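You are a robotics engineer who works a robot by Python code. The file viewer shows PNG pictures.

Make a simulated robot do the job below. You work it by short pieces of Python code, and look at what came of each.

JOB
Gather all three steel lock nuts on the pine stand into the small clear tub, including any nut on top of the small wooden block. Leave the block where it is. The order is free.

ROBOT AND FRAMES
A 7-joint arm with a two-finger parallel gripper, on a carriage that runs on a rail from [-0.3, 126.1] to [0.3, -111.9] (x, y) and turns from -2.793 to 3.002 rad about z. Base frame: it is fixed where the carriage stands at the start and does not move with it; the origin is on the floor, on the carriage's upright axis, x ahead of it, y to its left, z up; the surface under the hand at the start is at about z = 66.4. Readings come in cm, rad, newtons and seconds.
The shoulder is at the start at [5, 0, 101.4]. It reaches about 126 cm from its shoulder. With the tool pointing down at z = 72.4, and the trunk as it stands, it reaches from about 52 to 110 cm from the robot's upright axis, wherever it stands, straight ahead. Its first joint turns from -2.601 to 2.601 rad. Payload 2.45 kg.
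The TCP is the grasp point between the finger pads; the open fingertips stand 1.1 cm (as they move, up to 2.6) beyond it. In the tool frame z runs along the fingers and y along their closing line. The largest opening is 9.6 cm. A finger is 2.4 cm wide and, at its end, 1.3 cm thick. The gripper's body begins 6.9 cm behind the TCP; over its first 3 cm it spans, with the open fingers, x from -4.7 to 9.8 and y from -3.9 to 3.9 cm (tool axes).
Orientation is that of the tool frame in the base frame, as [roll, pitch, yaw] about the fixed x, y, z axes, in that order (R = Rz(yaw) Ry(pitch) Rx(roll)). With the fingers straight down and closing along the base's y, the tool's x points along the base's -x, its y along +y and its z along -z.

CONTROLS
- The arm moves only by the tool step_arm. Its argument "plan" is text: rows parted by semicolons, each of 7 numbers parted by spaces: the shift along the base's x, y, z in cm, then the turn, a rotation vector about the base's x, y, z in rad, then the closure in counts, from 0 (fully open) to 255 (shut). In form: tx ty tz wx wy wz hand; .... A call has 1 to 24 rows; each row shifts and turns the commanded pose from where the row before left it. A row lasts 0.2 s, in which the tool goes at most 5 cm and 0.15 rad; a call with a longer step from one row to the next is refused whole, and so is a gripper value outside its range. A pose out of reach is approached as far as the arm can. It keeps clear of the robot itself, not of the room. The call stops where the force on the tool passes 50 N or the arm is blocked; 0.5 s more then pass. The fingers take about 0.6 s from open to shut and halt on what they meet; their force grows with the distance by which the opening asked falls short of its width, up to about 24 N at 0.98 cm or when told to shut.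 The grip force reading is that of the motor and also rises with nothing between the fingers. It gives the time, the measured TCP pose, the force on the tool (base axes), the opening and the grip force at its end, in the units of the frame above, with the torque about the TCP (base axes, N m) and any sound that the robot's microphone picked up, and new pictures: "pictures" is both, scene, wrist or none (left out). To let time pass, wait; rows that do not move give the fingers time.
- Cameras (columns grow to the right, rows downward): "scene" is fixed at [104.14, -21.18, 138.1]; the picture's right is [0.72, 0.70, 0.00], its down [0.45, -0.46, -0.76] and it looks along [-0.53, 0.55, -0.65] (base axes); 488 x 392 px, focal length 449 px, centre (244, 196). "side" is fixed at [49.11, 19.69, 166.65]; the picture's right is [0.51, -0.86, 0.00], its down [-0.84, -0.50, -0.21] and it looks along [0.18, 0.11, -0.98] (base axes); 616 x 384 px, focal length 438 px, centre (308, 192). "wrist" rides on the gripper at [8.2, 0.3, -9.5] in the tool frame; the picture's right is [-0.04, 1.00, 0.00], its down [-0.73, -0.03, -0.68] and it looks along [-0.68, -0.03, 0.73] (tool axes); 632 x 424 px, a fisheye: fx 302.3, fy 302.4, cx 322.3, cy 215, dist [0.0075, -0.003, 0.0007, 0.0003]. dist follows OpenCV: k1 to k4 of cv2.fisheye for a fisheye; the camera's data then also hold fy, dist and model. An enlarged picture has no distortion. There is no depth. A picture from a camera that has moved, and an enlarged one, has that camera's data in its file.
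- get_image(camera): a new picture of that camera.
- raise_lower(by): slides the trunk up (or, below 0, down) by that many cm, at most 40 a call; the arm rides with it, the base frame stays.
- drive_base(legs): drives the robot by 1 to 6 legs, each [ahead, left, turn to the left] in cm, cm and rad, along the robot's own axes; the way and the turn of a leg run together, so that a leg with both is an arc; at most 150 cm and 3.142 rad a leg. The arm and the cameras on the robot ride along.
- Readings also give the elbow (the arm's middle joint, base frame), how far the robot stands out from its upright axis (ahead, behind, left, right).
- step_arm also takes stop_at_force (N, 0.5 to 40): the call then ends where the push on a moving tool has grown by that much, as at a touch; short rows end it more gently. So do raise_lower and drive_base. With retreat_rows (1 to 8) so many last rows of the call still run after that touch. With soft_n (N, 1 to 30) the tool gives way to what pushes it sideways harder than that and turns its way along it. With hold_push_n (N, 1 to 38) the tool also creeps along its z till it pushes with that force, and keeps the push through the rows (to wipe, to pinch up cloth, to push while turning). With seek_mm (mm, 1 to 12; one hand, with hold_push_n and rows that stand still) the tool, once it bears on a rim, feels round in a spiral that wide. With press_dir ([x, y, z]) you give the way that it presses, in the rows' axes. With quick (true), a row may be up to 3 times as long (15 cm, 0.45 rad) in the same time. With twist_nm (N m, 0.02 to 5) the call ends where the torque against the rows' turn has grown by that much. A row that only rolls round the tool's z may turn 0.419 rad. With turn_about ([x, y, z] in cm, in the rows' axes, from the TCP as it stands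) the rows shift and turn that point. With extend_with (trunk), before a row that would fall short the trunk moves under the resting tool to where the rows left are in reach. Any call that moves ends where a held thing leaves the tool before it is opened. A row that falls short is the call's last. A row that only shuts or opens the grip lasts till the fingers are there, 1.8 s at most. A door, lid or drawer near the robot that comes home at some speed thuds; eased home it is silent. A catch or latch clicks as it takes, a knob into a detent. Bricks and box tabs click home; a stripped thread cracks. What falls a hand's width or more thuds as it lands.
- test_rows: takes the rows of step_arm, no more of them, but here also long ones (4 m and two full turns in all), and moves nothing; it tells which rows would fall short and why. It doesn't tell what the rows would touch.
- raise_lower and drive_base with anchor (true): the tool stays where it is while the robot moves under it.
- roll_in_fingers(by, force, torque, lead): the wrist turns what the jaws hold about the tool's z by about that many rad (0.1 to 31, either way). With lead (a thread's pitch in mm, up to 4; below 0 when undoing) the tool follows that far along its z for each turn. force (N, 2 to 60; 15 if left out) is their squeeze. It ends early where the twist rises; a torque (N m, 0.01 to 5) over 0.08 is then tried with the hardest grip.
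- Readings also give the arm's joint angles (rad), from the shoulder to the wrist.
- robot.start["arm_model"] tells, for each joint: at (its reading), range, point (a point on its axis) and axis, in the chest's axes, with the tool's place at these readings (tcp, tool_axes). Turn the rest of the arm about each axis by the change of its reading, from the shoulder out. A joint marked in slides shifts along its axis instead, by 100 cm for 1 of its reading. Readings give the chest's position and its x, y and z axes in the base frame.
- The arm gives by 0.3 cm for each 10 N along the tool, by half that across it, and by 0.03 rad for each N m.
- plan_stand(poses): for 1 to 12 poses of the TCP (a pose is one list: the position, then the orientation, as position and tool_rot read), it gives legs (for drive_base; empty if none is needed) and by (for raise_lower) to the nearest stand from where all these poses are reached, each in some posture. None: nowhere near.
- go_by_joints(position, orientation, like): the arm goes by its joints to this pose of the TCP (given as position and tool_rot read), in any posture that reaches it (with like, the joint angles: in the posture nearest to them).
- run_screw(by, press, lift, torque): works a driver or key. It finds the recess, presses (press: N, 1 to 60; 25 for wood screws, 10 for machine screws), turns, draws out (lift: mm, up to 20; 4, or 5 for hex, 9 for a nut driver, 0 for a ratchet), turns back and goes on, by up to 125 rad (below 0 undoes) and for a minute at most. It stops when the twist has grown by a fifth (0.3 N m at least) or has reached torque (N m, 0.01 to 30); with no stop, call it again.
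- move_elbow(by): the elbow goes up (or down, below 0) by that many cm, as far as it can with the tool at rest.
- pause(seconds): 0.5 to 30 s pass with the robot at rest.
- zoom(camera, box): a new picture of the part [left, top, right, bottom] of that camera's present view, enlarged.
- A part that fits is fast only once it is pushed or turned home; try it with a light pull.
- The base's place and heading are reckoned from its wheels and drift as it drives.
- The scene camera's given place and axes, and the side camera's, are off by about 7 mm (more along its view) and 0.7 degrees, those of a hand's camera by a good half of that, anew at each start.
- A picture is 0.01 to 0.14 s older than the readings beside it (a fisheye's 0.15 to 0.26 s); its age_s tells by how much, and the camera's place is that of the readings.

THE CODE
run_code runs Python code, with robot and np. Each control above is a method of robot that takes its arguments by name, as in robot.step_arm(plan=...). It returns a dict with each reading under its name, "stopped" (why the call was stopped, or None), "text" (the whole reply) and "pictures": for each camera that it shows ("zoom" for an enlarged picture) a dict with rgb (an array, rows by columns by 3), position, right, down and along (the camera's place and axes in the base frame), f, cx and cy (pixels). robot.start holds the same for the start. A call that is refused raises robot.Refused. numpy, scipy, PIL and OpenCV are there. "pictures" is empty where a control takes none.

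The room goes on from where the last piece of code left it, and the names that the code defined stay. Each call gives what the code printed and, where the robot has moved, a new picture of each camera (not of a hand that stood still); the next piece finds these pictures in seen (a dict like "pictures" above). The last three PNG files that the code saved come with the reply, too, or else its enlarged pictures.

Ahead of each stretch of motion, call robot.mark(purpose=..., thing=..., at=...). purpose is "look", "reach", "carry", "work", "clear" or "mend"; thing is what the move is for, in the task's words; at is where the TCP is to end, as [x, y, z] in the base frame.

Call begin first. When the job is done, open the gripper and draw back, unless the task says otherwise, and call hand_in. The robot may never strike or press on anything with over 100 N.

Request:
begin()

```text
The code runs in /workdir/runs/start0.
time: 0.0
position: [67.37, 61.6, 105.65]
tool_rot: [-3.142, 0.0, -3.141]
wrist_force: [-0.6, 0.1, 0.3]
wrist_torque: [0.02, -0.03, 0.01]
width: 9.59
grasp_force: 0.0
joint angles: [-0.78, 1.857, 0.195, 0.258, 0.0, -1.857, 0.78]
elbow: [60.36, 54.96, 124.29]
trunk travel left (down, up): [-51.9, 19.1]
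robot x, y, heading: [-0.04, 0.08, 0.001]
stands out: [72.6, 26.7, 147.1, 132.9]
chest position: [-0.11, 0.02, 101.52]
chest axes: [[1.0, 0.0, 0.0], [0.0, 1.0, 0.0], [0.0, 0.0, 1.0]]
at 0 s; pictures: scene, wrist, side
```

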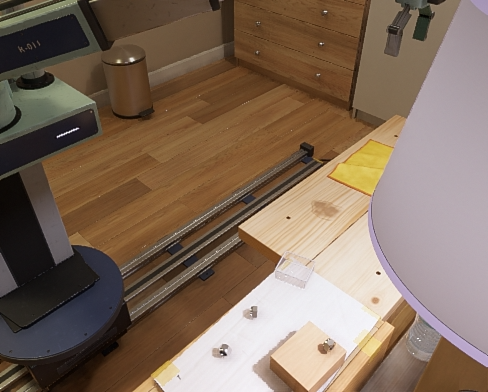

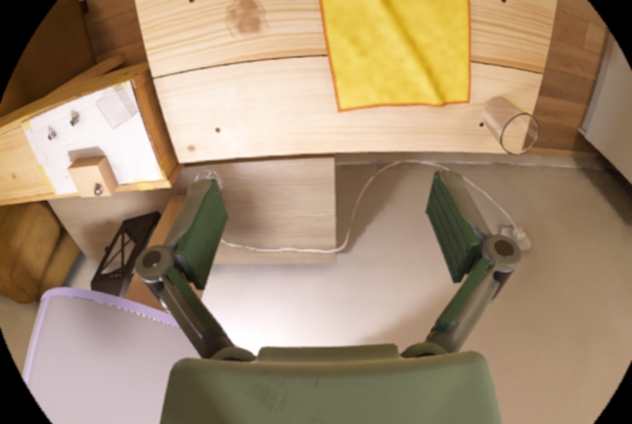

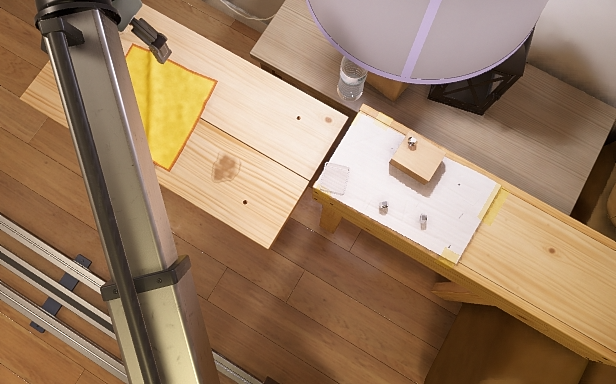

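```python
print({k:v for k,v in robot.start.items() if k not in('pictures',)})
for k,p in robot.start['pictures'].items(): print(k,{a:b for a,b in p.items() if a!='rgb'})
from PIL import Image
z1=robot.zoom(camera='scene',box=[190,235,370,392])
z2=robot.zoom(camera='side',box=[300,110,480,260])
z3=robot.zoom(camera='wrist',box=[10,70,190,210])
for z in (z1,z2,z3):
    print(z['text']); print({a:(b if a!='rgb' else b.shape) for a,b in z['pictures']['zoom'].items()})
```

```text
{'stopped': None, 'text': 'time: 0.0\nposition: [67.37, 61.6, 105.65]\ntool_rot: [-3.142, 0.0, -3.141]\nwrist_force: [-0.6, 0.1, 0.3]\nwrist_torque: [0.02, -0.03, 0.01]\nwidth: 9.59\ngrasp_force: 0.0\njoint angles: [-0.78, 1.857, 0.195, 0.258, 0.0, -1.857, 0.78]\nelbow: [60.36, 54.96, 124.29]\ntrunk travel left (down, up): [-51.9, 19.1]\nrobot x, y, heading: [-0.04, 0.08, 0.001]\nstands out: [72.6, 26.7, 147.1, 132.9]\nchest position: [-0.11, 0.02, 101.52]\nchest axes: [[1.0, 0.0, 0.0], [0.0, 1.0, 0.0], [0.0, 0.0, 1.0]]', 'time': 0.0, 'position': [67.37, 61.6, 105.65], 'tool_rot': [-3.142, 0.0, -3.141], 'wrist_force': [-0.6, 0.1, 0.3], 'wrist_torque': [0.02, -0.03, 0.01], 'width': 9.59, 'grasp_force': 0.0, 'joint angles': [-0.78, 1.857, 0.195, 0.258, 0.0, -1.857, 0.78], 'elbow': [60.36, 54.96, 124.29], 'trunk travel left (down, up)': [-51.9, 19.1], 'robot x, y, heading': [-0.04, 0.08, 0.001], 'stands out': [72.6, 26.7, 147.1, 132.9], 'chest position': [-0.11, 0.02, 101.52], 'chest axes': [[1.0, 0.0, 0.0], [0.0, 1.0, 0.0], [0.0, 0.0, 1.0]], 'arm_model': {'at': [-0.77946, 1.85755, 0.19548, 0.25901, 0.0, -1.85755, 0.77946], 'range': [[-2.56563, 2.56563], [0.66323, 2.40855], [0.0, 0.29671], [0.0, 0.29671], [-2.86234, 2.86234], [-2.00713, 2.00713], [-3.00197, 3.00197]], 'point': [[5.0, 0.0, -13.0], [5.0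, 0.0, 0.0], [41.54, 36.1, 15.15], [60.57, 54.9, 23.04], [60.57, 54.9, 23.04], [67.39, 61.65, 25.87], [67.39, 61.65, 19.37]], 'axis': [[0.0, 0.0, -1.0], [0.7029, -0.7113, 0.0], [0.6823, 0.6741, 0.2829], [0.6823, 0.6741, 0.2829], [0.6823, 0.6741, 0.2829], [0.7028, -0.7114, 0.0001], [0.0, -0.0001, -1.0]], 'slides': [False, False, True, True, False, False, False], 'tcp': [67.39, 61.64, 4.21], 'tool_axes': [[-1.0, 0.0, 0.0], [0.0, 1.0, -0.0001], [0.0, -0.0001, -1.0]]}}
scene {'position': array([104.14, -21.18, 138.1 ]), 'right': array([0.7182, 0.6958, 0.    ]), 'down': array([ 0.449 , -0.4634, -0.764 ]), 'along': array([-0.5316,  0.5487, -0.6452]), 'f': 449.2, 'cx': 244.0, 'cy': 196.0, 'age_s': 0.043}
wrist {'position': array([ 58.99,  62.02, 115.15]), 'right': array([ 4.070e-02,  9.992e-01, -3.000e-04]), 'down': array([ 0.7334, -0.0297,  0.6791]), 'along': array([ 0.6786, -0.0278, -0.734 ]), 'f': 302.3, 'cx': 322.3, 'cy': 215.0, 'fy': 302.4, 'dist': array([ 0.0075, -0.003 ,  0.0007,  0.0003]), 'model': 'fisheye', 'age_s': 0.248}
side {'position': array([ 49.11,  19.69, 166.65]), 'right': array([ 0.5101, -0.8601,  0.    ]), 'down': array([-0.8415, -0.499 , -0.2071]), 'along': array([ 0.1782,  0.1057, -0.9783]), 'f': 437.5, 'cx': 308.0, 'cy': 192.0, 'age_s': 0.034}
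2.50 times; it has an f, cx and cy of its own
{'position': array([104.14, -21.18, 138.1 ]), 'right': array([0.7182, 0.6958, 0.    ]), 'down': array([ 0.449 , -0.4634, -0.764 ]), 'along': array([-0.5316,  0.5487, -0.6452]), 'f': 1121.6, 'cx': 154.1, 'cy': -97.4, 'age_s': 0.043, 'rgb': (392, 488, 3)}
2.56 times; it has an f, cx and cy of its own
{'position': array([ 49.11,  19.69, 166.65]), 'right': array([ 0.5101, -0.8601,  0.    ]), 'down': array([-0.8415, -0.499 , -0.2071]), 'along': array([ 0.1782,  0.1057, -0.9783]), 'f': 1120.1, 'cx': 98.1, 'cy': 209.9, 'age_s': 0.034, 'rgb': (384, 616, 3)}
0.98 times; it has an f, cx and cy of its own
{'position': array([ 58.99,  62.02, 115.15]), 'right': array([ 4.070e-02,  9.992e-01, -3.000e-04]), 'down': array([ 0.7334, -0.0297,  0.6791]), 'along': array([ 0.6786, -0.0278, -0.734 ]), 'f': 297.2, 'cx': 637.2, 'cy': 637.2, 'age_s': 0.248, 'rgb': (632, 632, 3)}
at 0 s; pictures: 002_zoom.png, 003_zoom.png, 004_zoom.png
```

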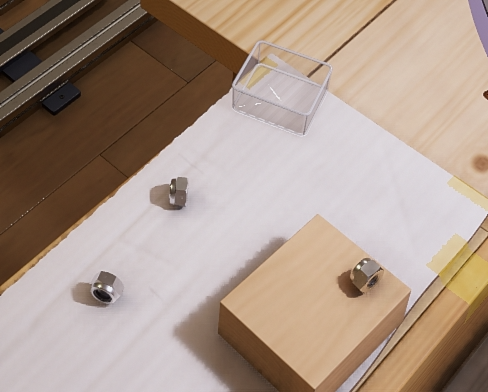

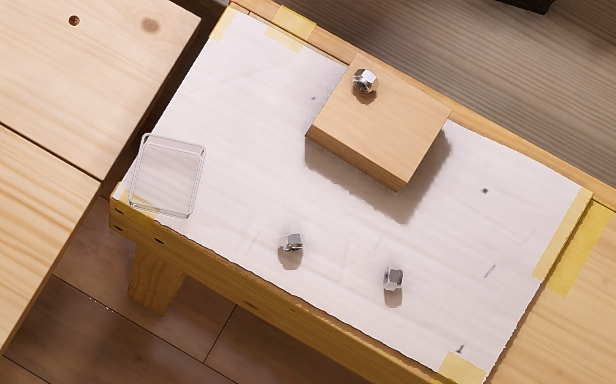

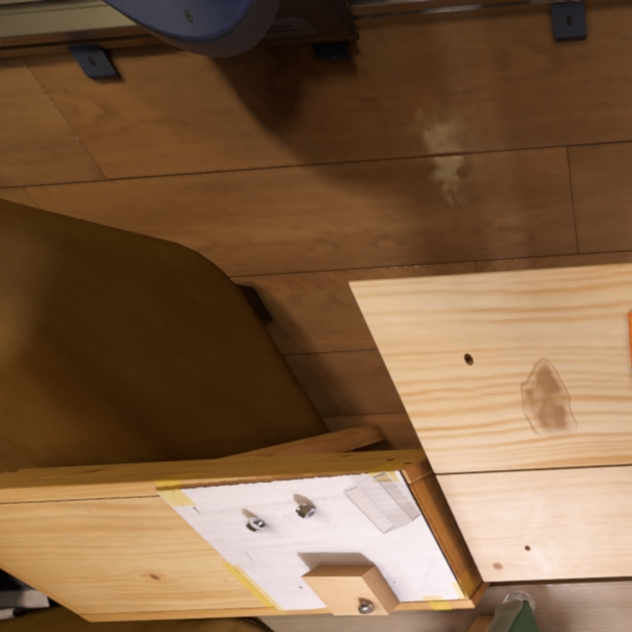

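```python
import cv2
def ray(p,u,v):
    if p.get('model')=='fisheye':
        K=np.array([[p['f'],0,p['cx']],[0,p['fy'],p['cy']],[0,0,1]])
        xy=cv2.fisheye.undistortPoints(np.array([[[u,v]]],float),K,np.array(p['dist'],float))[0,0]
    else: xy=[(u-p['cx'])/p['f'],(v-p['cy'])/p['f']]
    d=xy[0]*np.array(p['right'])+xy[1]*np.array(p['down'])+np.array(p['along'])
    return np.array(p['position'],float),d/np.linalg.norm(d)
def tri(*rs):
    A=np.zeros((3,3));b=np.zeros(3)
    for o,d in rs:
        M=np.eye(3)-np.outer(d,d);A+=M;b+=M@o
    x=np.linalg.solve(A,b)
    return x.round(2),[round(float(np.linalg.norm(np.cross(x-o,d))),2) for o,d in rs]
def onz(p,u,v,z):
    o,d=ray(p,u,v);return (o+d*(z-o[2])/d[2]).round(2)
def proj(p,X):
    X=np.array(X,float)-p['position'];c=np.array([X@p['right'],X@p['down'],X@p['along']])
    if p.get('model')=='fisheye':
        r=np.hypot(c[0],c[1]);th=np.arctan2(r,c[2]);k=p['dist'];td=th*(1+k[0]*th**2+k[1]*th**4+k[2]*th**6+k[3]*th**8)
        return np.array([p['cx']+p['f']*td*c[0]/r,p['cy']+p['fy']*td*c[1]/r])
    return np.array([p['cx']+p['f']*c[0]/c[2],p['cy']+p['f']*c[1]/c[2]])
a=z1['pictures']['zoom'];b=z2['pictures']['zoom'];c=z3['pictures']['zoom']
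for n,pa,pb,pc in [('A',(179,193),(292,243),(305,509)),('B',(106,288),(393,279),(256,524)),('C',(367,274),(364,81),(366,606)),
  ('blk1',(318,214),(313,125),(375,565)),('blk2',(219,302),(406,183),(318,565)),('blk3',(410,290),(359,53),None)]:
    print(n,tri(ray(a,*pa),ray(b,*pb)), tri(ray(a,*pa),ray(b,*pb),ray(c,*pc)) if pc else '')
def mosaic(ims,name,cols=2):
    h=max(i.shape[0] for i in ims);w=max(i.shape[1] for i in ims)
    rows=(len(ims)+cols-1)//cols
    M=np.zeros((h*rows,w*cols,3),np.uint8)
    for k,i in enumerate(ims): M[k//cols*h:k//cols*h+i.shape[0],k%cols*w:k%cols*w+i.shape[1]]=i
    Image.fromarray(M).save(name)
def zm(cam,u,v,w,h): return robot.zoom(camera=cam,box=[u-w/2,v-h/2,u+w/2,v+h/2])['pictures']['zoom']
ZS=[zm('scene',*q,61,49) for q in [(254,312),(224,351),(329,345),(295,270)]]
ZD=[zm('side',*q,77,48) for q in [(384,206),(423,220),(412,142),(335,178)]]
mosaic([q['rgb'] for q in ZS],'zs.png');mosaic([q['rgb'] for q in ZD],'zd.png')
```

```text
A (array([72.5 , 14.05, 71.28]), [0.03, 0.03]) (array([72.49, 13.99, 71.47]), [0.08, 0.1, 0.09])
B (array([74.16,  5.18, 71.48]), [0.05, 0.05]) (array([74.18,  5.15, 71.62]), [0.06, 0.08, 0.05])
C (array([86.95, 15.72, 75.35]), [0.07, 0.07]) (array([86.94, 15.71, 75.34]), [0.05, 0.08, 0.03])
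blk1 (array([81.69, 17.62, 74.35]), [0.01, 0.01]) (array([81.57, 18.27, 72.54]), [0.57, 0.99, 0.75])
blk2 (array([81.2 ,  8.37, 74.27]), [0.06, 0.06]) (array([81.13,  8.86, 72.41]), [0.64, 0.96, 0.74])
blk3 (array([89.32, 17.22, 74.48]), [0.1, 0.1])
at 0 s; pictures: zs.png, zd.png
```

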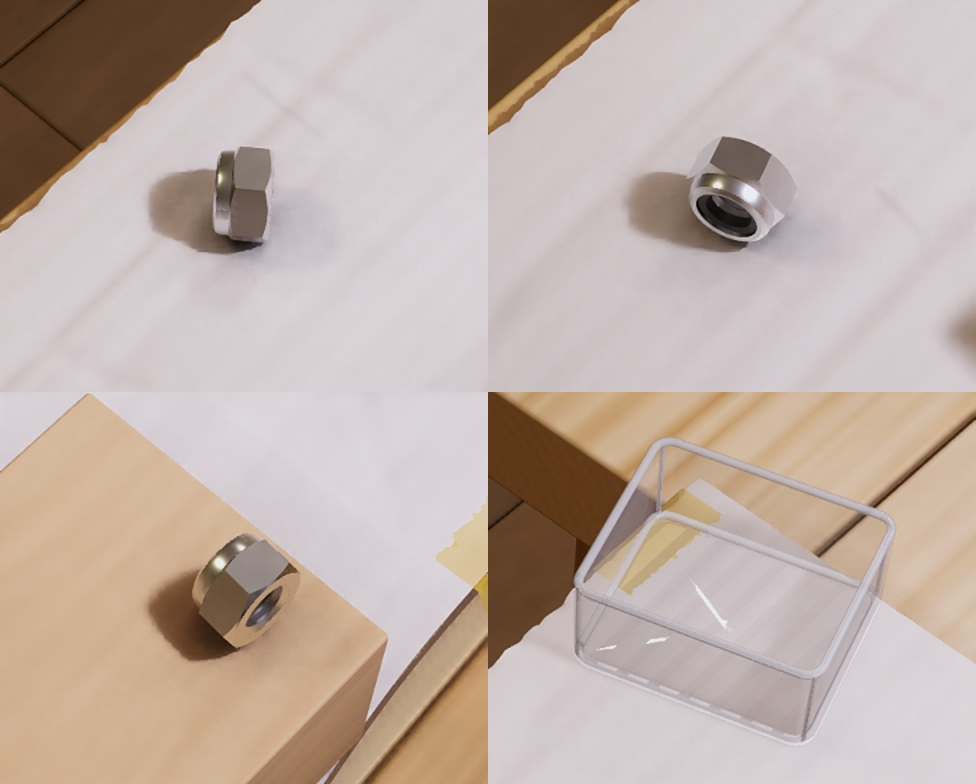

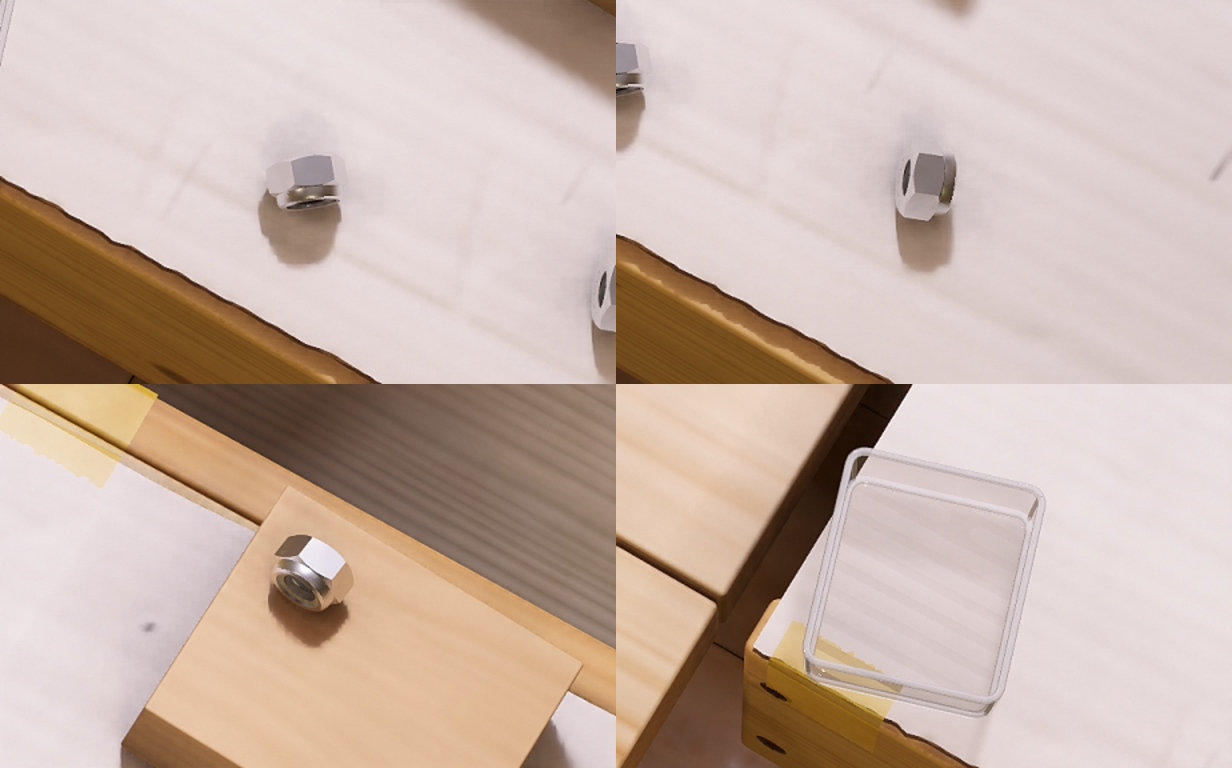

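```python
T=[]
for s,d in [((407,126),(235,65)),((332,286),(430,104)),((88,193),(381,322)),((174,46),(188,281))]:
    t=tri(ray(ZS[3],*s),ray(ZD[3],*d));print(t);T.append(t[0])
T=np.array(T);print('tub',T.mean(0),np.linalg.norm(T-np.roll(T,1,0),axis=1))
for s,d in [((393,203),(238,95)),((315,353),(417,131)),((170,122),(193,293))]:
    print('tub bottom',tri(ray(ZS[3],*s),ray(ZD[3],*d)))
# top flats
print('A top',tri(ray(ZS[0],254,162),ray(ZD[0],313,168)))
print('B top',tri(ray(ZS[1],740-488,157),ray(ZD[1],929-616,167)))
print('C top',tri(ray(ZS[2],259,568-392),ray(ZD[2],318,552-384)))
P=robot.start['pictures']
Image.fromarray(P['scene']['rgb']).resize((1464,1176),Image.LANCZOS).save('s.png')
Image.fromarray(P['side']['rgb']).resize((1540,960),Image.LANCZOS).save('d.png')
ims=[]
for Z,cs in ((ZS,[(245,195),(254,190),(247,198)]),(ZD,[(305,182),(310,186),(312,190)])):
    for q,(u,v) in zip(Z,cs):
        ims.append(cv2.resize(q['rgb'][v-70:v+70,u-70:u+70],None,fx=3.5,fy=3.5,interpolation=cv2.INTER_CUBIC))
mosaic(ims,'n.png',3)
```

```text
(array([73.92, 29.77, 73.12]), [0.09, 0.09])
(array([75.68, 24.58, 73.25]), [0.07, 0.07])
(array([69.75, 22.78, 73.14]), [0.03, 0.03])
(array([68.09, 27.9 , 72.95]), [0.03, 0.03])
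tub [71.86   26.2575 73.115 ] [6.12492449 5.48184276 6.19814488 5.38573115]
tub bottom (array([73.93, 29.57, 70.48]), [0.05, 0.05])
tub bottom (array([75.51, 24.61, 70.66]), [0.12, 0.12])
tub bottom (array([68.33, 27.78, 70.47]), [0.03, 0.03])
A top (array([72.65, 14.18, 72.63]), [0.02, 0.02])
B top (array([74.24,  5.38, 72.63]), [0.08, 0.08])
C top (array([87.2 , 15.73, 76.27]), [0.14, 0.14])
at 0 s; pictures: s.png, d.png, n.png
```

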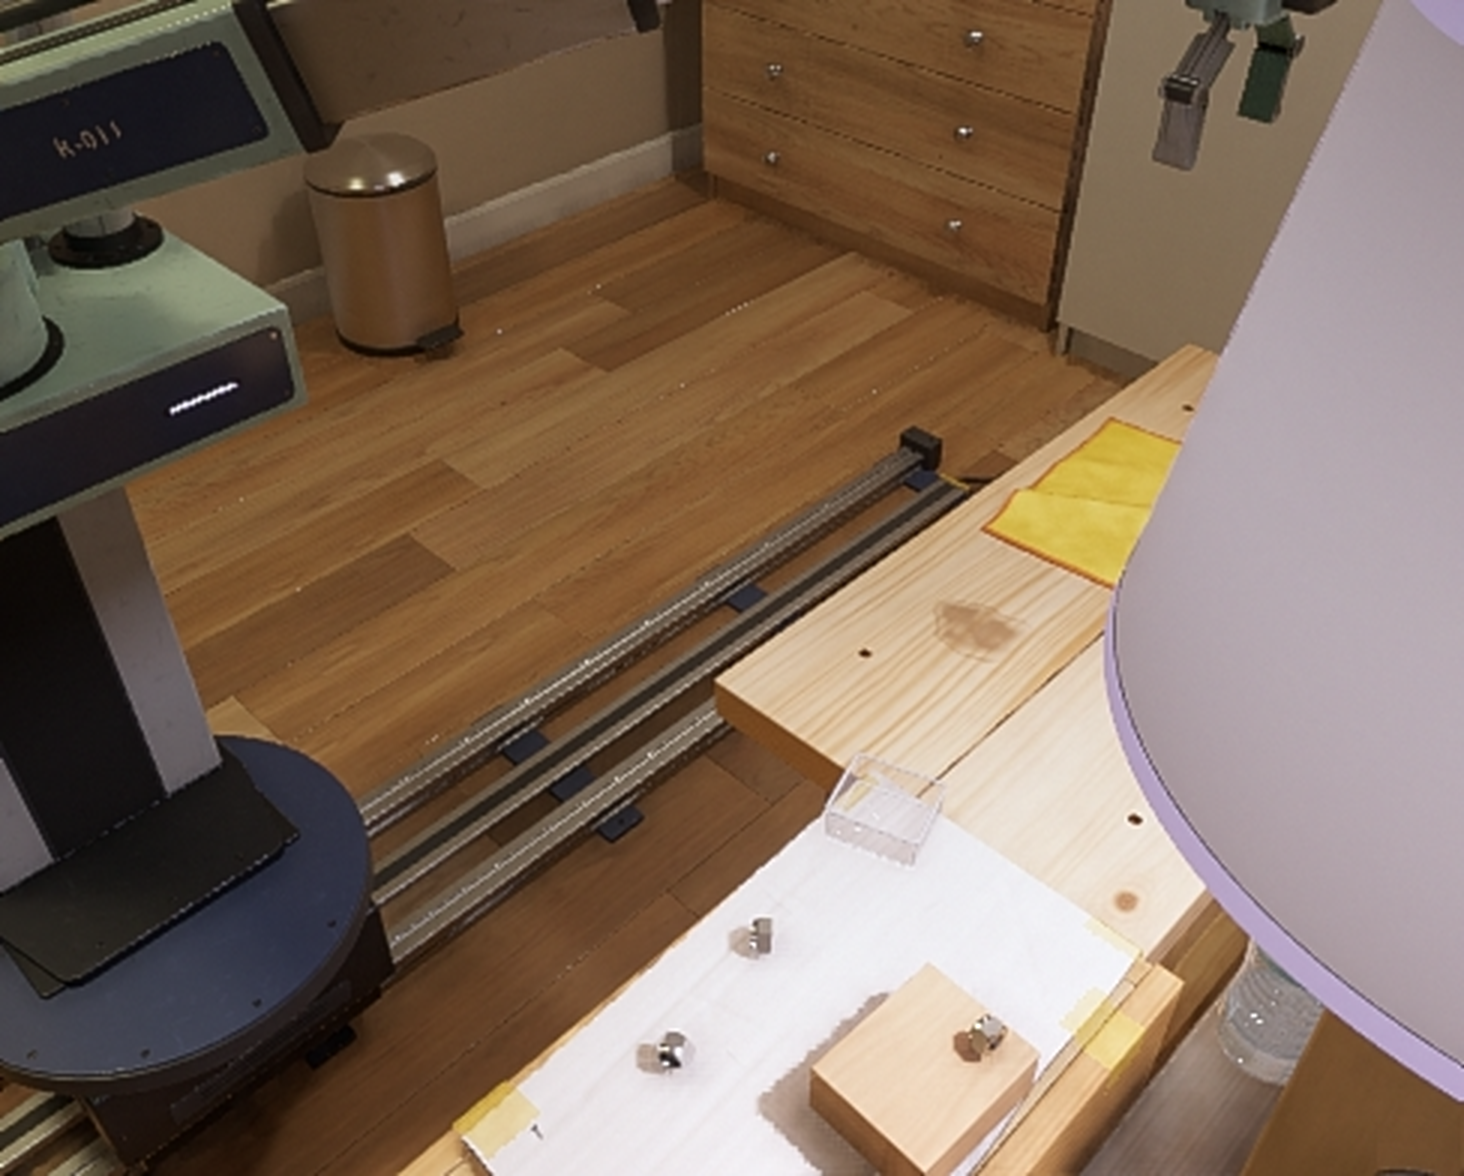

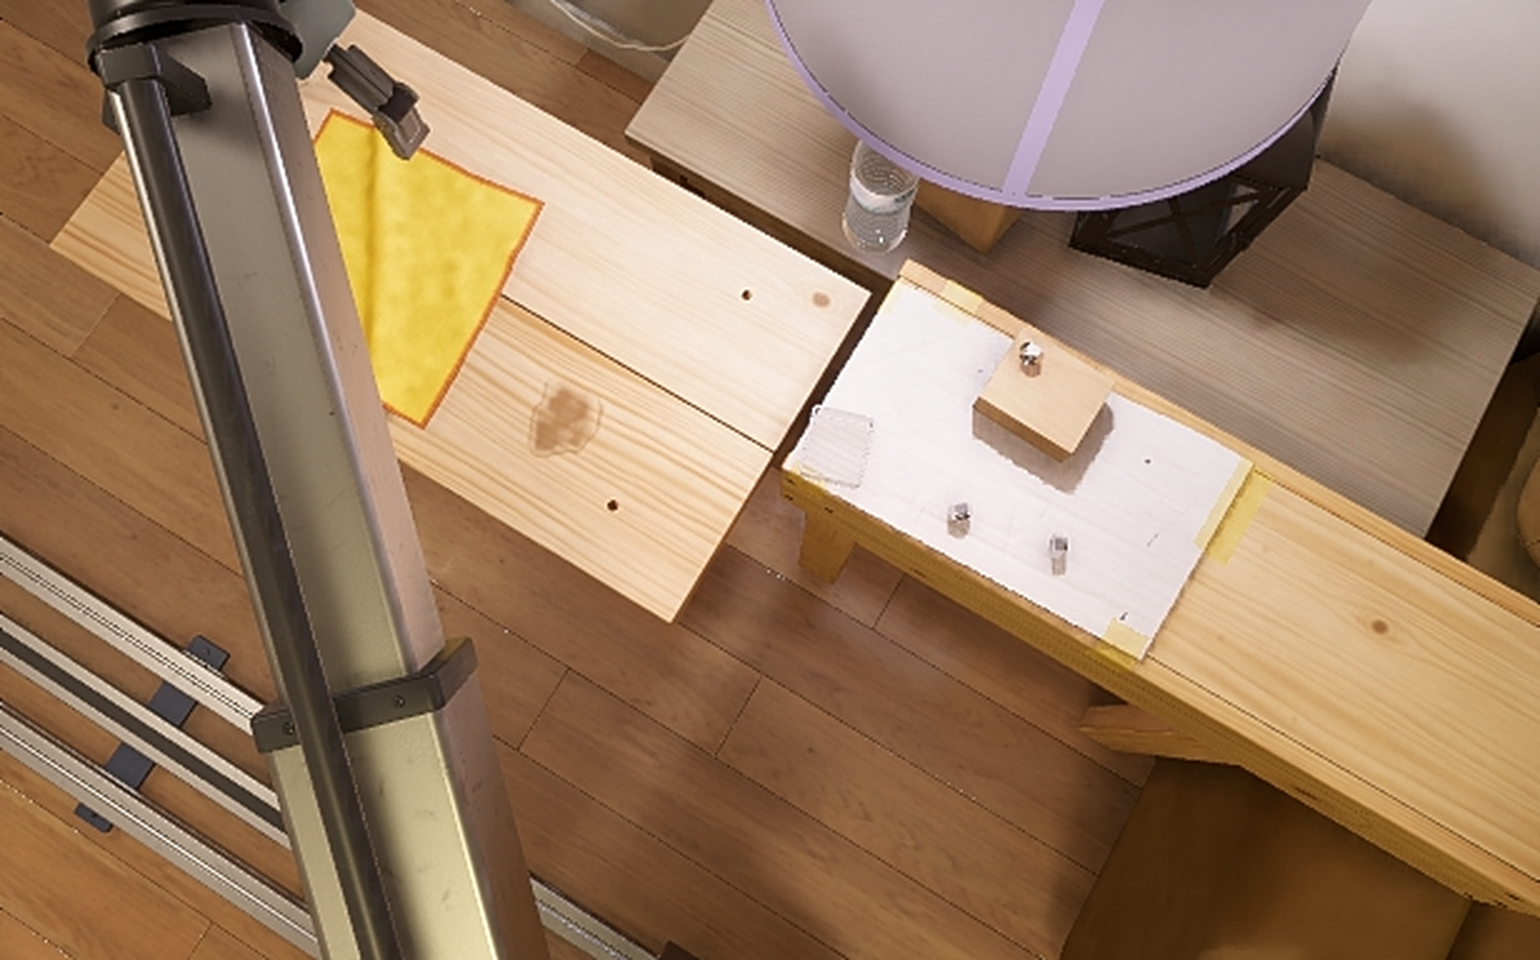

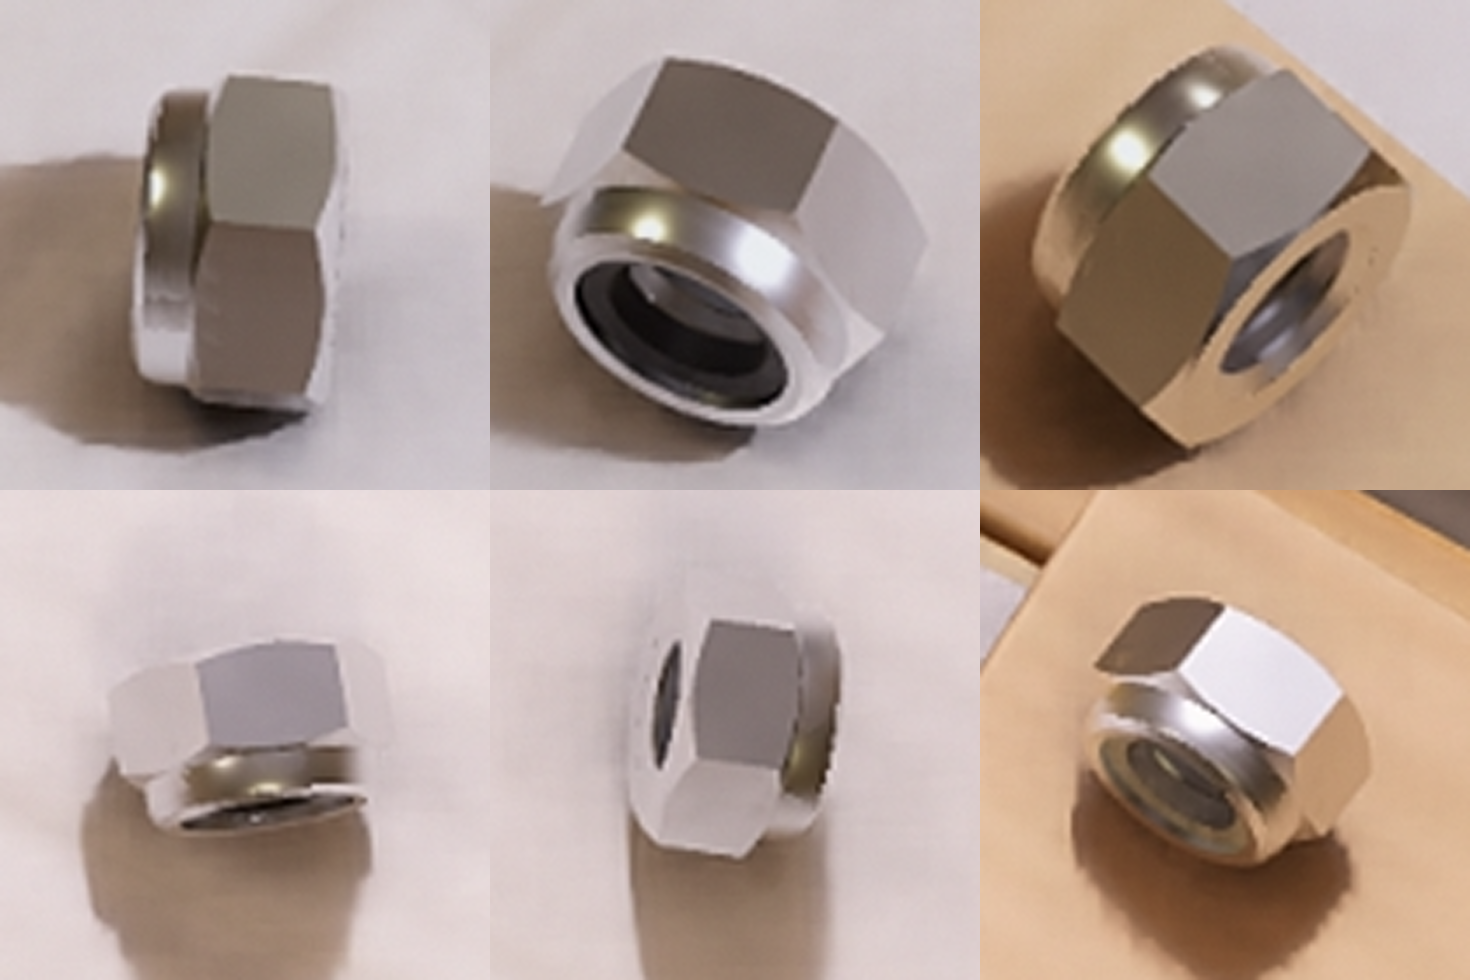

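```python
csS=[(245,195),(254,190),(247,198)];csD=[(305,182),(310,186),(312,190)]
def un(k,row,x,y):
    u,v=(csS,csD)[row][k]; return (u-70+(x-490*k+.5)/3.5, v-70+(y-490*row+.5)/3.5)
tops={0:([(228,76),(329,85),(317,228),(211,222)],[(196,664),(335,645),(347,728),(208,745)],72.55),
1:([(667,56),(838,121),(796,213),(623,149)],[(711,620),(794,630),(782,767),(697,757)],72.55),
2:([(1284,68),(1371,150),(1233,258),(1149,175)],[(1226,606),(1343,691),(1293,755),(1177,672)],76.3)}
for k,(s,d,z) in tops.items():
    for row,(pts,Z) in enumerate(((s,ZS),(d,ZD))):
        Q=np.array([onz(Z[k],*un(k,row,*p),z) for p in pts]);E=np.roll(Q,-1,0)-Q
        print('ABC'[k],row,Q.mean(0).round(2),np.linalg.norm(E,axis=1).round(2),np.degrees(np.arctan2(E[:,1],E[:,0])).round(0))
from scipy.optimize import least_squares
rs=[ray(P['scene'],x/3,y/3) for x,y in [(1105,640),(1118,740),(1165,835),(1250,938),(1350,1025),(1460,1100)]]+[ray(P['side'],x/2.5,y/2.5) for x,y in [(768,10),(810,90),(900,166),(1010,207),(1130,206),(1250,160),(1325,90)]]+[ray(P['wrist'],x,y) for x,y in [(50,290),(70,287),(120,297),(170,313)]]
def res(q): return [np.hypot(*((o+d*(q[2]-o[2])/d[2])[:2]-q[:2]))-q[3] for o,d in rs[:13]]
r=least_squares(res,[105,25,110,20]);print('shade',r.x,np.round(r.fun,2))
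for x,y in [(50,290),(70,287),(120,297),(170,313)]: print(ray(P['wrist'],x,y))
for cam in ('scene','side','wrist'):
  for s in (-1,1): print(cam,proj(P[cam],np.array(robot.start['position'])+[0,s*4.8,-1.1]))
f1=zm('scene',405,30,75,60);f2=zm('side',150,40,96,60)
for f in (f1,f2):
  for s in (-1,1): print([proj(f,np.array(robot.start['position'])+[dx,s*dy,-1.1]).round(0) for dx in(-1.2,1.2) for dy in (4.8,6.1)])
```

```text
A 0 [72.69 14.05 72.55] [0.63 1.07 0.65 1.09] [  38.  -51. -140.  128.]
A 1 [72.61 14.16 72.55] [1.1  0.66 1.1  0.65] [ -52. -143.  128.   37.]
B 0 [74.19  5.34 72.55] [1.1  0.63 1.09 0.64] [  21.  -68. -158.  113.]
B 1 [74.14  5.34 72.55] [0.64 1.08 0.66 1.09] [ -66. -157.  114.   22.]
C 0 [87.08 15.59 76.3 ] [0.64 1.08 0.64 1.07] [ -7. -98. 172.  82.]
C 1 [87.18 15.64 76.3 ] [1.11 0.67 1.1  0.67] [-98. 172.  83.  -7.]
shade [104.52346242  29.54818934 100.75793199  20.93454373] [-0.13  0.03  0.08  0.04 -0.03 -0.07 -0.07  0.08  0.04  0.08 -0.1  -0.07
  0.13]
(array([ 58.99,  62.02, 115.15]), array([ 0.53040739, -0.79504467, -0.29423117]))
(array([ 58.99,  62.02, 115.15]), array([ 0.56384867, -0.75503852, -0.33465134]))
(array([ 58.99,  62.02, 115.15]), array([ 0.66697896, -0.63871438, -0.38364439]))
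(array([ 58.99,  62.02, 115.15]), array([ 0.76496691, -0.5048811 , -0.39990086]))
scene [392.96629717  51.50964469]
scene [417.79392299  37.64697221]
side [162.41835082  56.60161486]
side [112.1643035   28.19566717]
wrist [218.45028379 195.86051699]
wrist [424.93002681 189.28032235]
[array([129., 324.]), array([105., 337.]), array([203., 347.]), array([180., 360.])]
[array([291., 235.]), array([312., 223.]), array([364., 255.]), array([384., 244.])]
[array([359., 337.]), array([404., 362.]), array([415., 259.]), array([460., 284.])]
[array([ 37., 154.]), array([ -6., 130.]), array([94., 79.]), array([52., 55.])]
at 0 s; pictures: 013_zoom.png, 014_zoom.png
```

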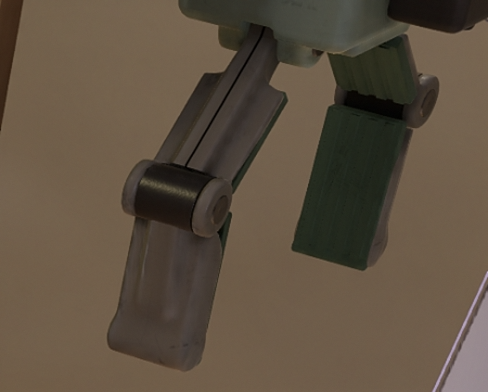

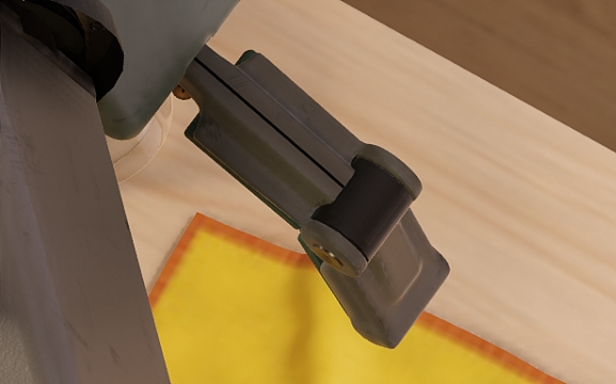

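```python
from scipy.spatial.transform import Rotation as Ro, Slerp
from math import comb
R0=Ro.from_matrix(np.diag([-1.,1,-1]))
def Rt(close_deg,lean_deg=0):
    # tool y along close_deg; lean about tool y
    return Ro.from_euler('z',close_deg-90,degrees=True)*R0*Ro.from_euler('y',lean_deg,degrees=True)
cmd={'p':np.array(robot.start['position'],float),'R':Ro.from_euler('xyz',robot.start['tool_rot']),'g':0}
def cnt(w): return int(round(255*(1-w/9.6)))
def rows_for(ctrl,R=None,g=None,vmax=4.2,wmax=0.13,gwin=(0,0.8),rwin=(0,1),nmin=3):
    C=np.array([cmd['p']]+[np.array(c,float) for c in ctrl]);m=len(C)-1
    t=np.linspace(0,1,400);B=sum(comb(m,i)*(t**i*(1-t)**(m-i))[:,None]*C[i] for i in range(m+1))
    S=np.r_[0,np.cumsum(np.linalg.norm(np.diff(B,axis=0),axis=1))];S/=S[-1]
    R=cmd['R'] if R is None else R; g=cmd['g'] if g is None else g
    rv=(R*cmd['R'].inv()).as_rotvec()
    for n in range(nmin,25):
        x=(np.arange(n)+.5)/n;v=np.sin(np.pi/2*np.minimum(1,np.minimum(x,1-x)/0.28));s=np.r_[0,np.cumsum(v)]/v.sum()
        Q=np.stack([np.interp(s,S,B[:,k]) for k in range(3)],1)
        a=np.clip((s-rwin[0])/(rwin[1]-rwin[0]),0,1)
        dP=np.diff(Q,axis=0);dW=np.diff(a)[:,None]*rv
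        if np.linalg.norm(dP,axis=1).max()<=vmax and np.linalg.norm(dW,axis=1).max()<=wmax: break
    G=cmd['g']+(g-cmd['g'])*np.clip((s[1:]-gwin[0])/(gwin[1]-gwin[0]),0,1)
    return np.c_[dP,dW,G.round()],Q
def txt(rows): return '; '.join(' '.join(f'{x:.4f}' for x in r[:6])+f' {int(r[6])}' for r in rows)
def run(rows,**k):
    global last
    last=robot.step_arm(plan=txt(rows),**k)
    for r in rows:
        cmd['p']=cmd['p']+r[:3];cmd['R']=Ro.from_rotvec(r[3:6])*cmd['R'];cmd['g']=int(r[6])
    if last['stopped']:
        cmd['p']=np.array(last['position'],float);cmd['R']=Ro.from_euler('xyz',last['tool_rot'])
    print(last['text'].split('trunk travel')[0],'| stopped',last['stopped'],'| cmd',cmd['p'].round(2),[ (k,v) for k,v in last.items() if 'sound' in k or 'stands' in k or k=='chest position'])
    return last
NA=np.array([72.5,14.0]);NB=np.array([74.25,5.15]);NC=np.array([86.95,15.64])
rows,Q=rows_for([[69,35,98],[72.5,14,90],[72.5,14,78.5]],Rt(38),cnt(4.0),rwin=(0,0.9))
print(len(rows),Q.round(1)[::3]);print(robot.test_rows(plan=txt(rows))['text'])
```

```text
18 [[ 67.4  61.6 105.6]
 [ 67.7  56.6 104.2]
 [ 68.6  45.6 100.7]
 [ 69.8  34.4  96.5]
 [ 71.1  23.7  91.2]
 [ 72.3  15.4  83.5]
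 [ 72.5  14.   78.5]]
every row is in reach
at 0 s; pictures: scene, wrist, side
```

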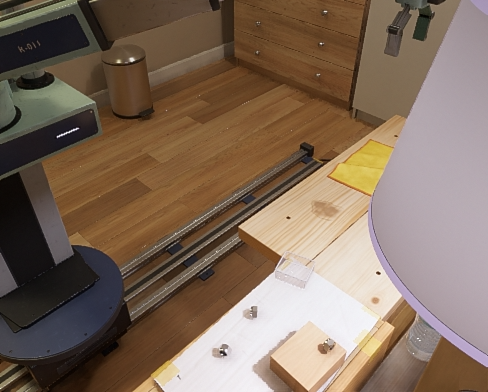

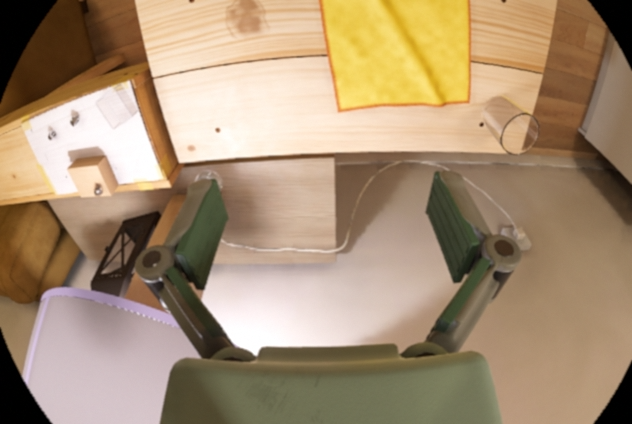

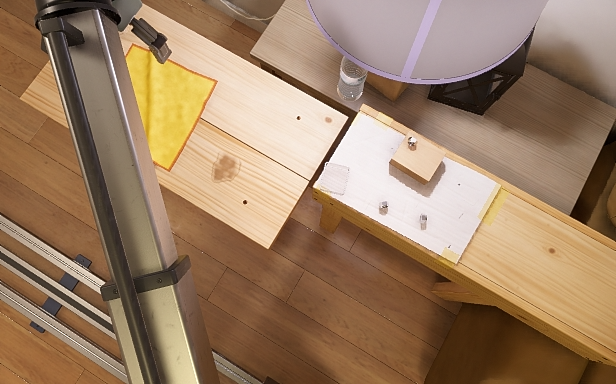

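```python
robot.mark(purpose='reach',thing='steel lock nut nearest the tub',at=[72.5,14,78.5])
run(rows,pictures='both')
print(last['pictures'].keys())
u,v=proj(P['scene'],[72.5,14,74.5]);h1=zm('scene',u,v,81,65)
w=robot.get_image(camera='wrist')['pictures']['wrist'];print(proj(w,[72.5,14,71.5]))
w1=zm('wrist',322,180,200,160)
```

```text
time: 4.0
position: [72.51, 14.02, 78.51]
tool_rot: [3.14, 0.0, 2.234]
wrist_force: [-0.7, -0.6, -0.5]
wrist_torque: [-0.02, 0.04, 0.04]
width: 4.16
grasp_force: 0.1
joint angles: [-0.204, 1.553, 0.087, 0.141, 0.0, -1.55, 1.112]
elbow: [62.8, 11.67, 100.26]
joints allow a turn about the tool's z of: [1.745, -4.014]
 | stopped None | cmd [72.5 14.  78.5] [('stands out', [77.0, 26.7, 147.1, 132.9]), ('chest position', [-0.11, 0.02, 101.52])]
dict_keys(['scene', 'wrist'])
[322.37108681 128.5818678 ]
at 4 s; pictures: scene, wrist, side, 018_zoom.png, 020_zoom.png
```

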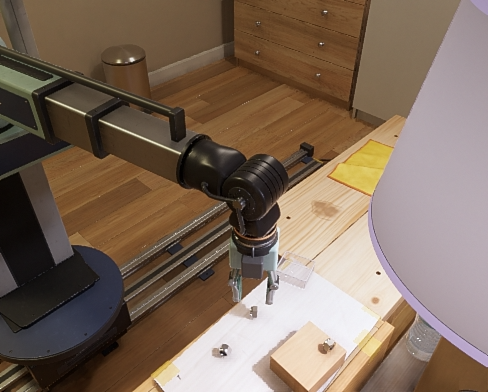

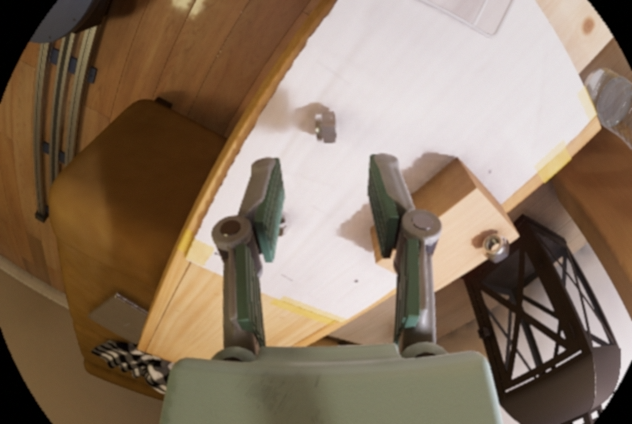

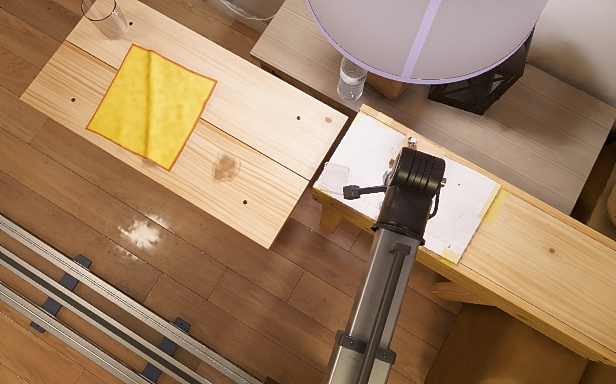

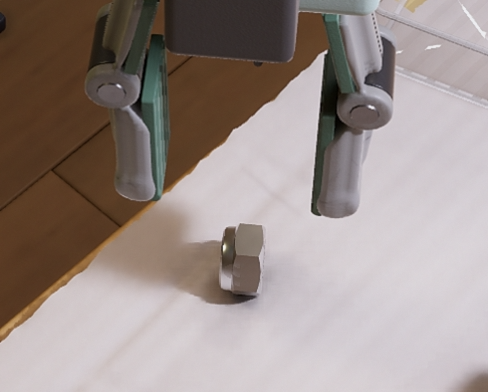

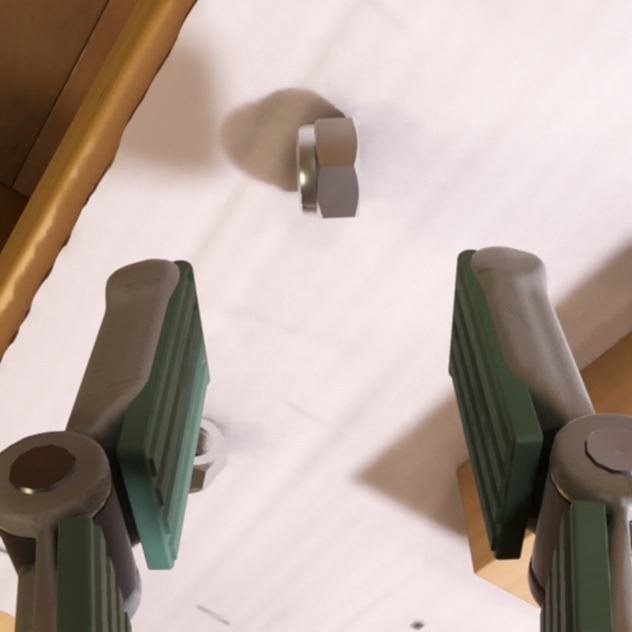

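```python
def toolpt(r,x): return np.array(r['position'])+Ro.from_euler('xyz',r['tool_rot']).apply(x)
def intool(r,X): return Ro.from_euler('xyz',r['tool_rot']).inv().apply(np.array(X)-r['position']).round(2)
hovA=last
for e in (2.2,2.5):
  print(e,[proj(w1,toolpt(last,[x,y,e])).round(0) for y in(-2.08,2.08) for x in (1.2,-1.2)],[proj(h1,toolpt(last,[-1.2,y,e])).round(0) for y in(-2.08,2.08)])
for a_,b_ in (((210,378),(163,198)),((449,370),(312,212))):
    t=tri(ray(w1,*a_),ray(h1,*b_));print('tip',t,intool(last,t[0]))
t=tri(ray(w1,338,191),ray(ZS[0],*un(0,0,271,153)));print('top',t,intool(last,t[0]))
t=tri(ray(w1,338,191),ray(ZS[0],*un(0,0,271,153)),ray(ZD[0],*un(0,1,271,695)));print('top',t,intool(last,t[0]))
for z in (71.2,71.5,71.8): print(onz(w1,327,167,z),intool(last,onz(w1,327,167,z)),onz(h1,243,260,z))
for z in (72,72.5): print(np.linalg.norm(onz(w1,338,165,z)-onz(w1,339,217,z)))
print('len',np.linalg.norm(onz(w1,297,168,72)-onz(w1,358,166,72)))
wA=w
print('C',tri(ray(w,496,246),ray(a,367,274),ray(b,364,81)))
k1=zm('side',400,185,160,100);k2=zm('scene',250,215,170,136)
```

```text
2.2 [array([180., 250.]), array([201., 372.]), array([453., 240.]), array([443., 364.])] [array([168., 185.]), array([317., 198.])]
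2.5 [array([183., 240.]), array([202., 361.]), array([450., 230.]), array([441., 353.])] [array([168., 191.]), array([317., 204.])]
tip (array([71.82, 11.54, 76.1 ]), [0.1, 0.1]) [-1.53 -2.07  2.41]
tip (array([75.1 , 14.12, 76.1 ]), [0.12, 0.12]) [-1.52  2.1   2.41]
top (array([72.71, 14.21, 72.39]), [0.12, 0.12]) [0.03 0.26 6.12]
top (array([72.69, 14.19, 72.37]), [0.14, 0.09, 0.05]) [0.02 0.24 6.14]
[72.68 14.1  71.2 ] [-0.04  0.17  7.31] [72.4  14.14 71.2 ]
[72.59 14.22 71.5 ] [0.11 0.18 7.01] [72.54 13.98 71.5 ]
[72.5  14.33 71.8 ] [0.25 0.17 6.71] [72.68 13.82 71.8 ]
1.1261438629233824
1.0901834707974623
len 1.1901680553602476
C (array([86.95, 15.8 , 75.14]), [0.1, 0.1, 0.13])
at 4 s; pictures: 022_zoom.png, 023_zoom.png
```

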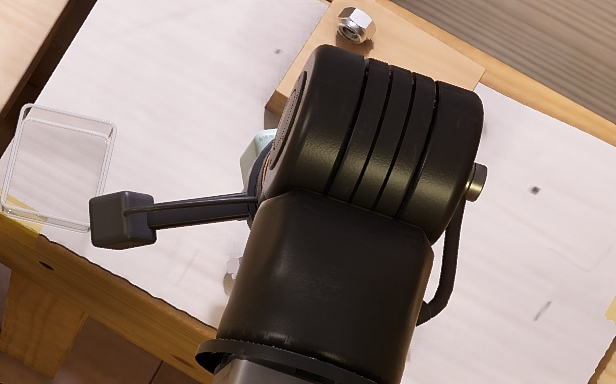

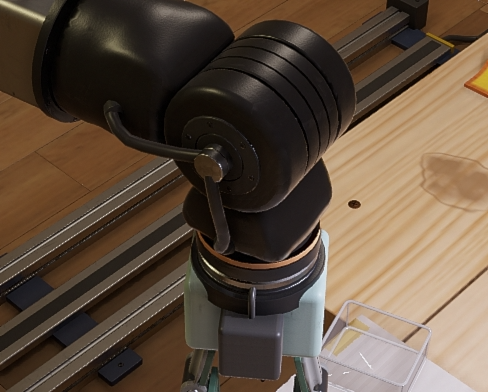

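```python
gA=[72.46,14.33,73.65]
robot.mark(purpose='reach',thing='steel lock nut nearest the tub',at=gA)
rows,Q=rows_for([[72.46,14.33,76.5],gA],vmax=1.6)
rows=np.r_[rows,[[0,0,0,0,0,0,cmd['g']],[0,0,0,0,0,0,255]]]
run(rows)
u,v=proj(P['scene'],[72.5,14,72.5]);h1=zm('scene',u,v,81,65)
w1=zm('wrist',322,180,200,160)
```

```text
time: 6.0
position: [72.49, 14.49, 73.65]
tool_rot: [3.14, 0.001, 2.234]
wrist_force: [0.6, 0.8, 0.4]
mean force: [-0.05, 0.05, 0.09]
wrist_torque: [-0.01, -0.02, 0.01]
width: 1.23
grasp_force: 24.1
joint angles: [-0.209, 1.482, 0.089, 0.143, 0.0, -1.48, 1.117]
elbow: [62.36, 12.27, 96.28]
joints allow a turn about the tool's z of: [1.745, -4.014]
 | stopped None | cmd [72.46 14.33 73.65] [('stands out', [76.9, 26.7, 147.1, 132.9]), ('chest position', [-0.11, 0.02, 101.52])]
at 6 s; pictures: scene, wrist, side, 025_zoom.png, 026_zoom.png
```

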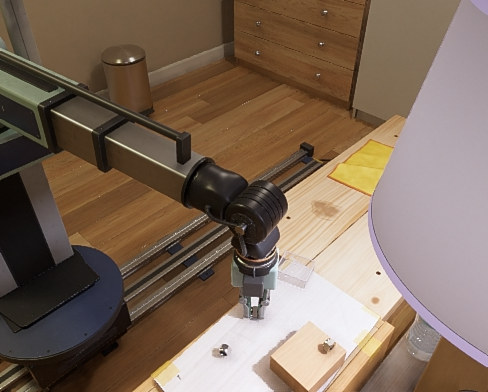

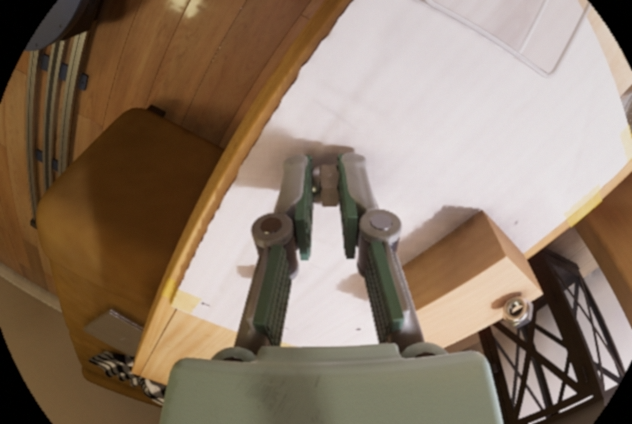

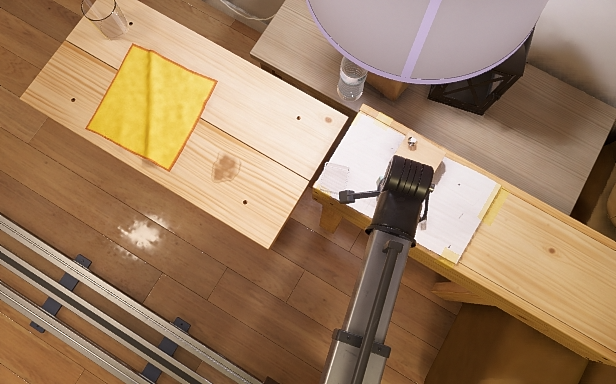

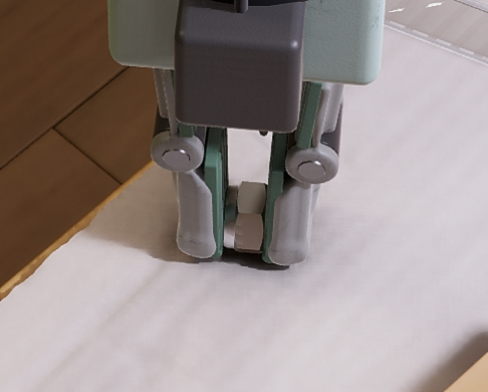

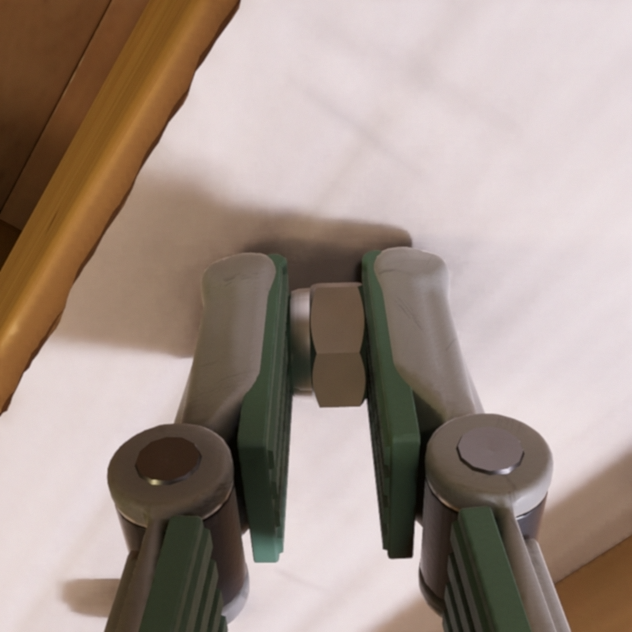

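```python
graspA=last
U=np.array([np.cos(np.radians(17.5)),np.sin(np.radians(17.5)),0]);V=np.array([-U[1],U[0],0])
TC=np.array([71.8,26.4,0])
pA=TC+0.7*V+[0,0,77.3]
robot.mark(purpose='carry',thing='steel lock nut to the small clear tub',at=pA.tolist())
rows,Q=rows_for([[72.46,14.33,79.5],[pA[0],pA[1]-1,81.5],pA],Rt(17.5),vmax=3.0,rwin=(0.12,0.95))
print(Q.round(1))
run(rows)
u,v=proj(P['scene'],[71.8,26.4,73.5]);h1=zm('scene',u,v,81,65)
w1=zm('wrist',322,160,220,180)
```

```text
[[72.5 14.3 73.6]
 [72.4 14.5 74.8]
 [72.3 15.9 77.1]
 [72.2 18.4 78.6]
 [72.  21.2 79.4]
 [71.8 24.1 79.4]
 [71.6 26.5 78.3]
 [71.6 27.1 77.3]]
time: 7.9
position: [71.48, 27.16, 77.32]
tool_rot: [-3.141, -0.001, 1.879]
wrist_force: [-0.1, 0.6, -1.3]
wrist_torque: [-0.02, 0.01, 0.01]
width: 1.23
grasp_force: 24.0
joint angles: [-0.387, 1.538, 0.105, 0.155, 0.0, -1.538, 1.651]
elbow: [62.52, 23.24, 99.14]
joints allow a turn about the tool's z of: [1.222, -4.538]
 | stopped None | cmd [71.59 27.07 77.3 ] [('stands out', [76.4, 26.7, 147.1, 132.9]), ('chest position', [-0.11, 0.02, 101.52])]
at 8 s; pictures: scene, wrist, side, 029_zoom.png, 030_zoom.png
```

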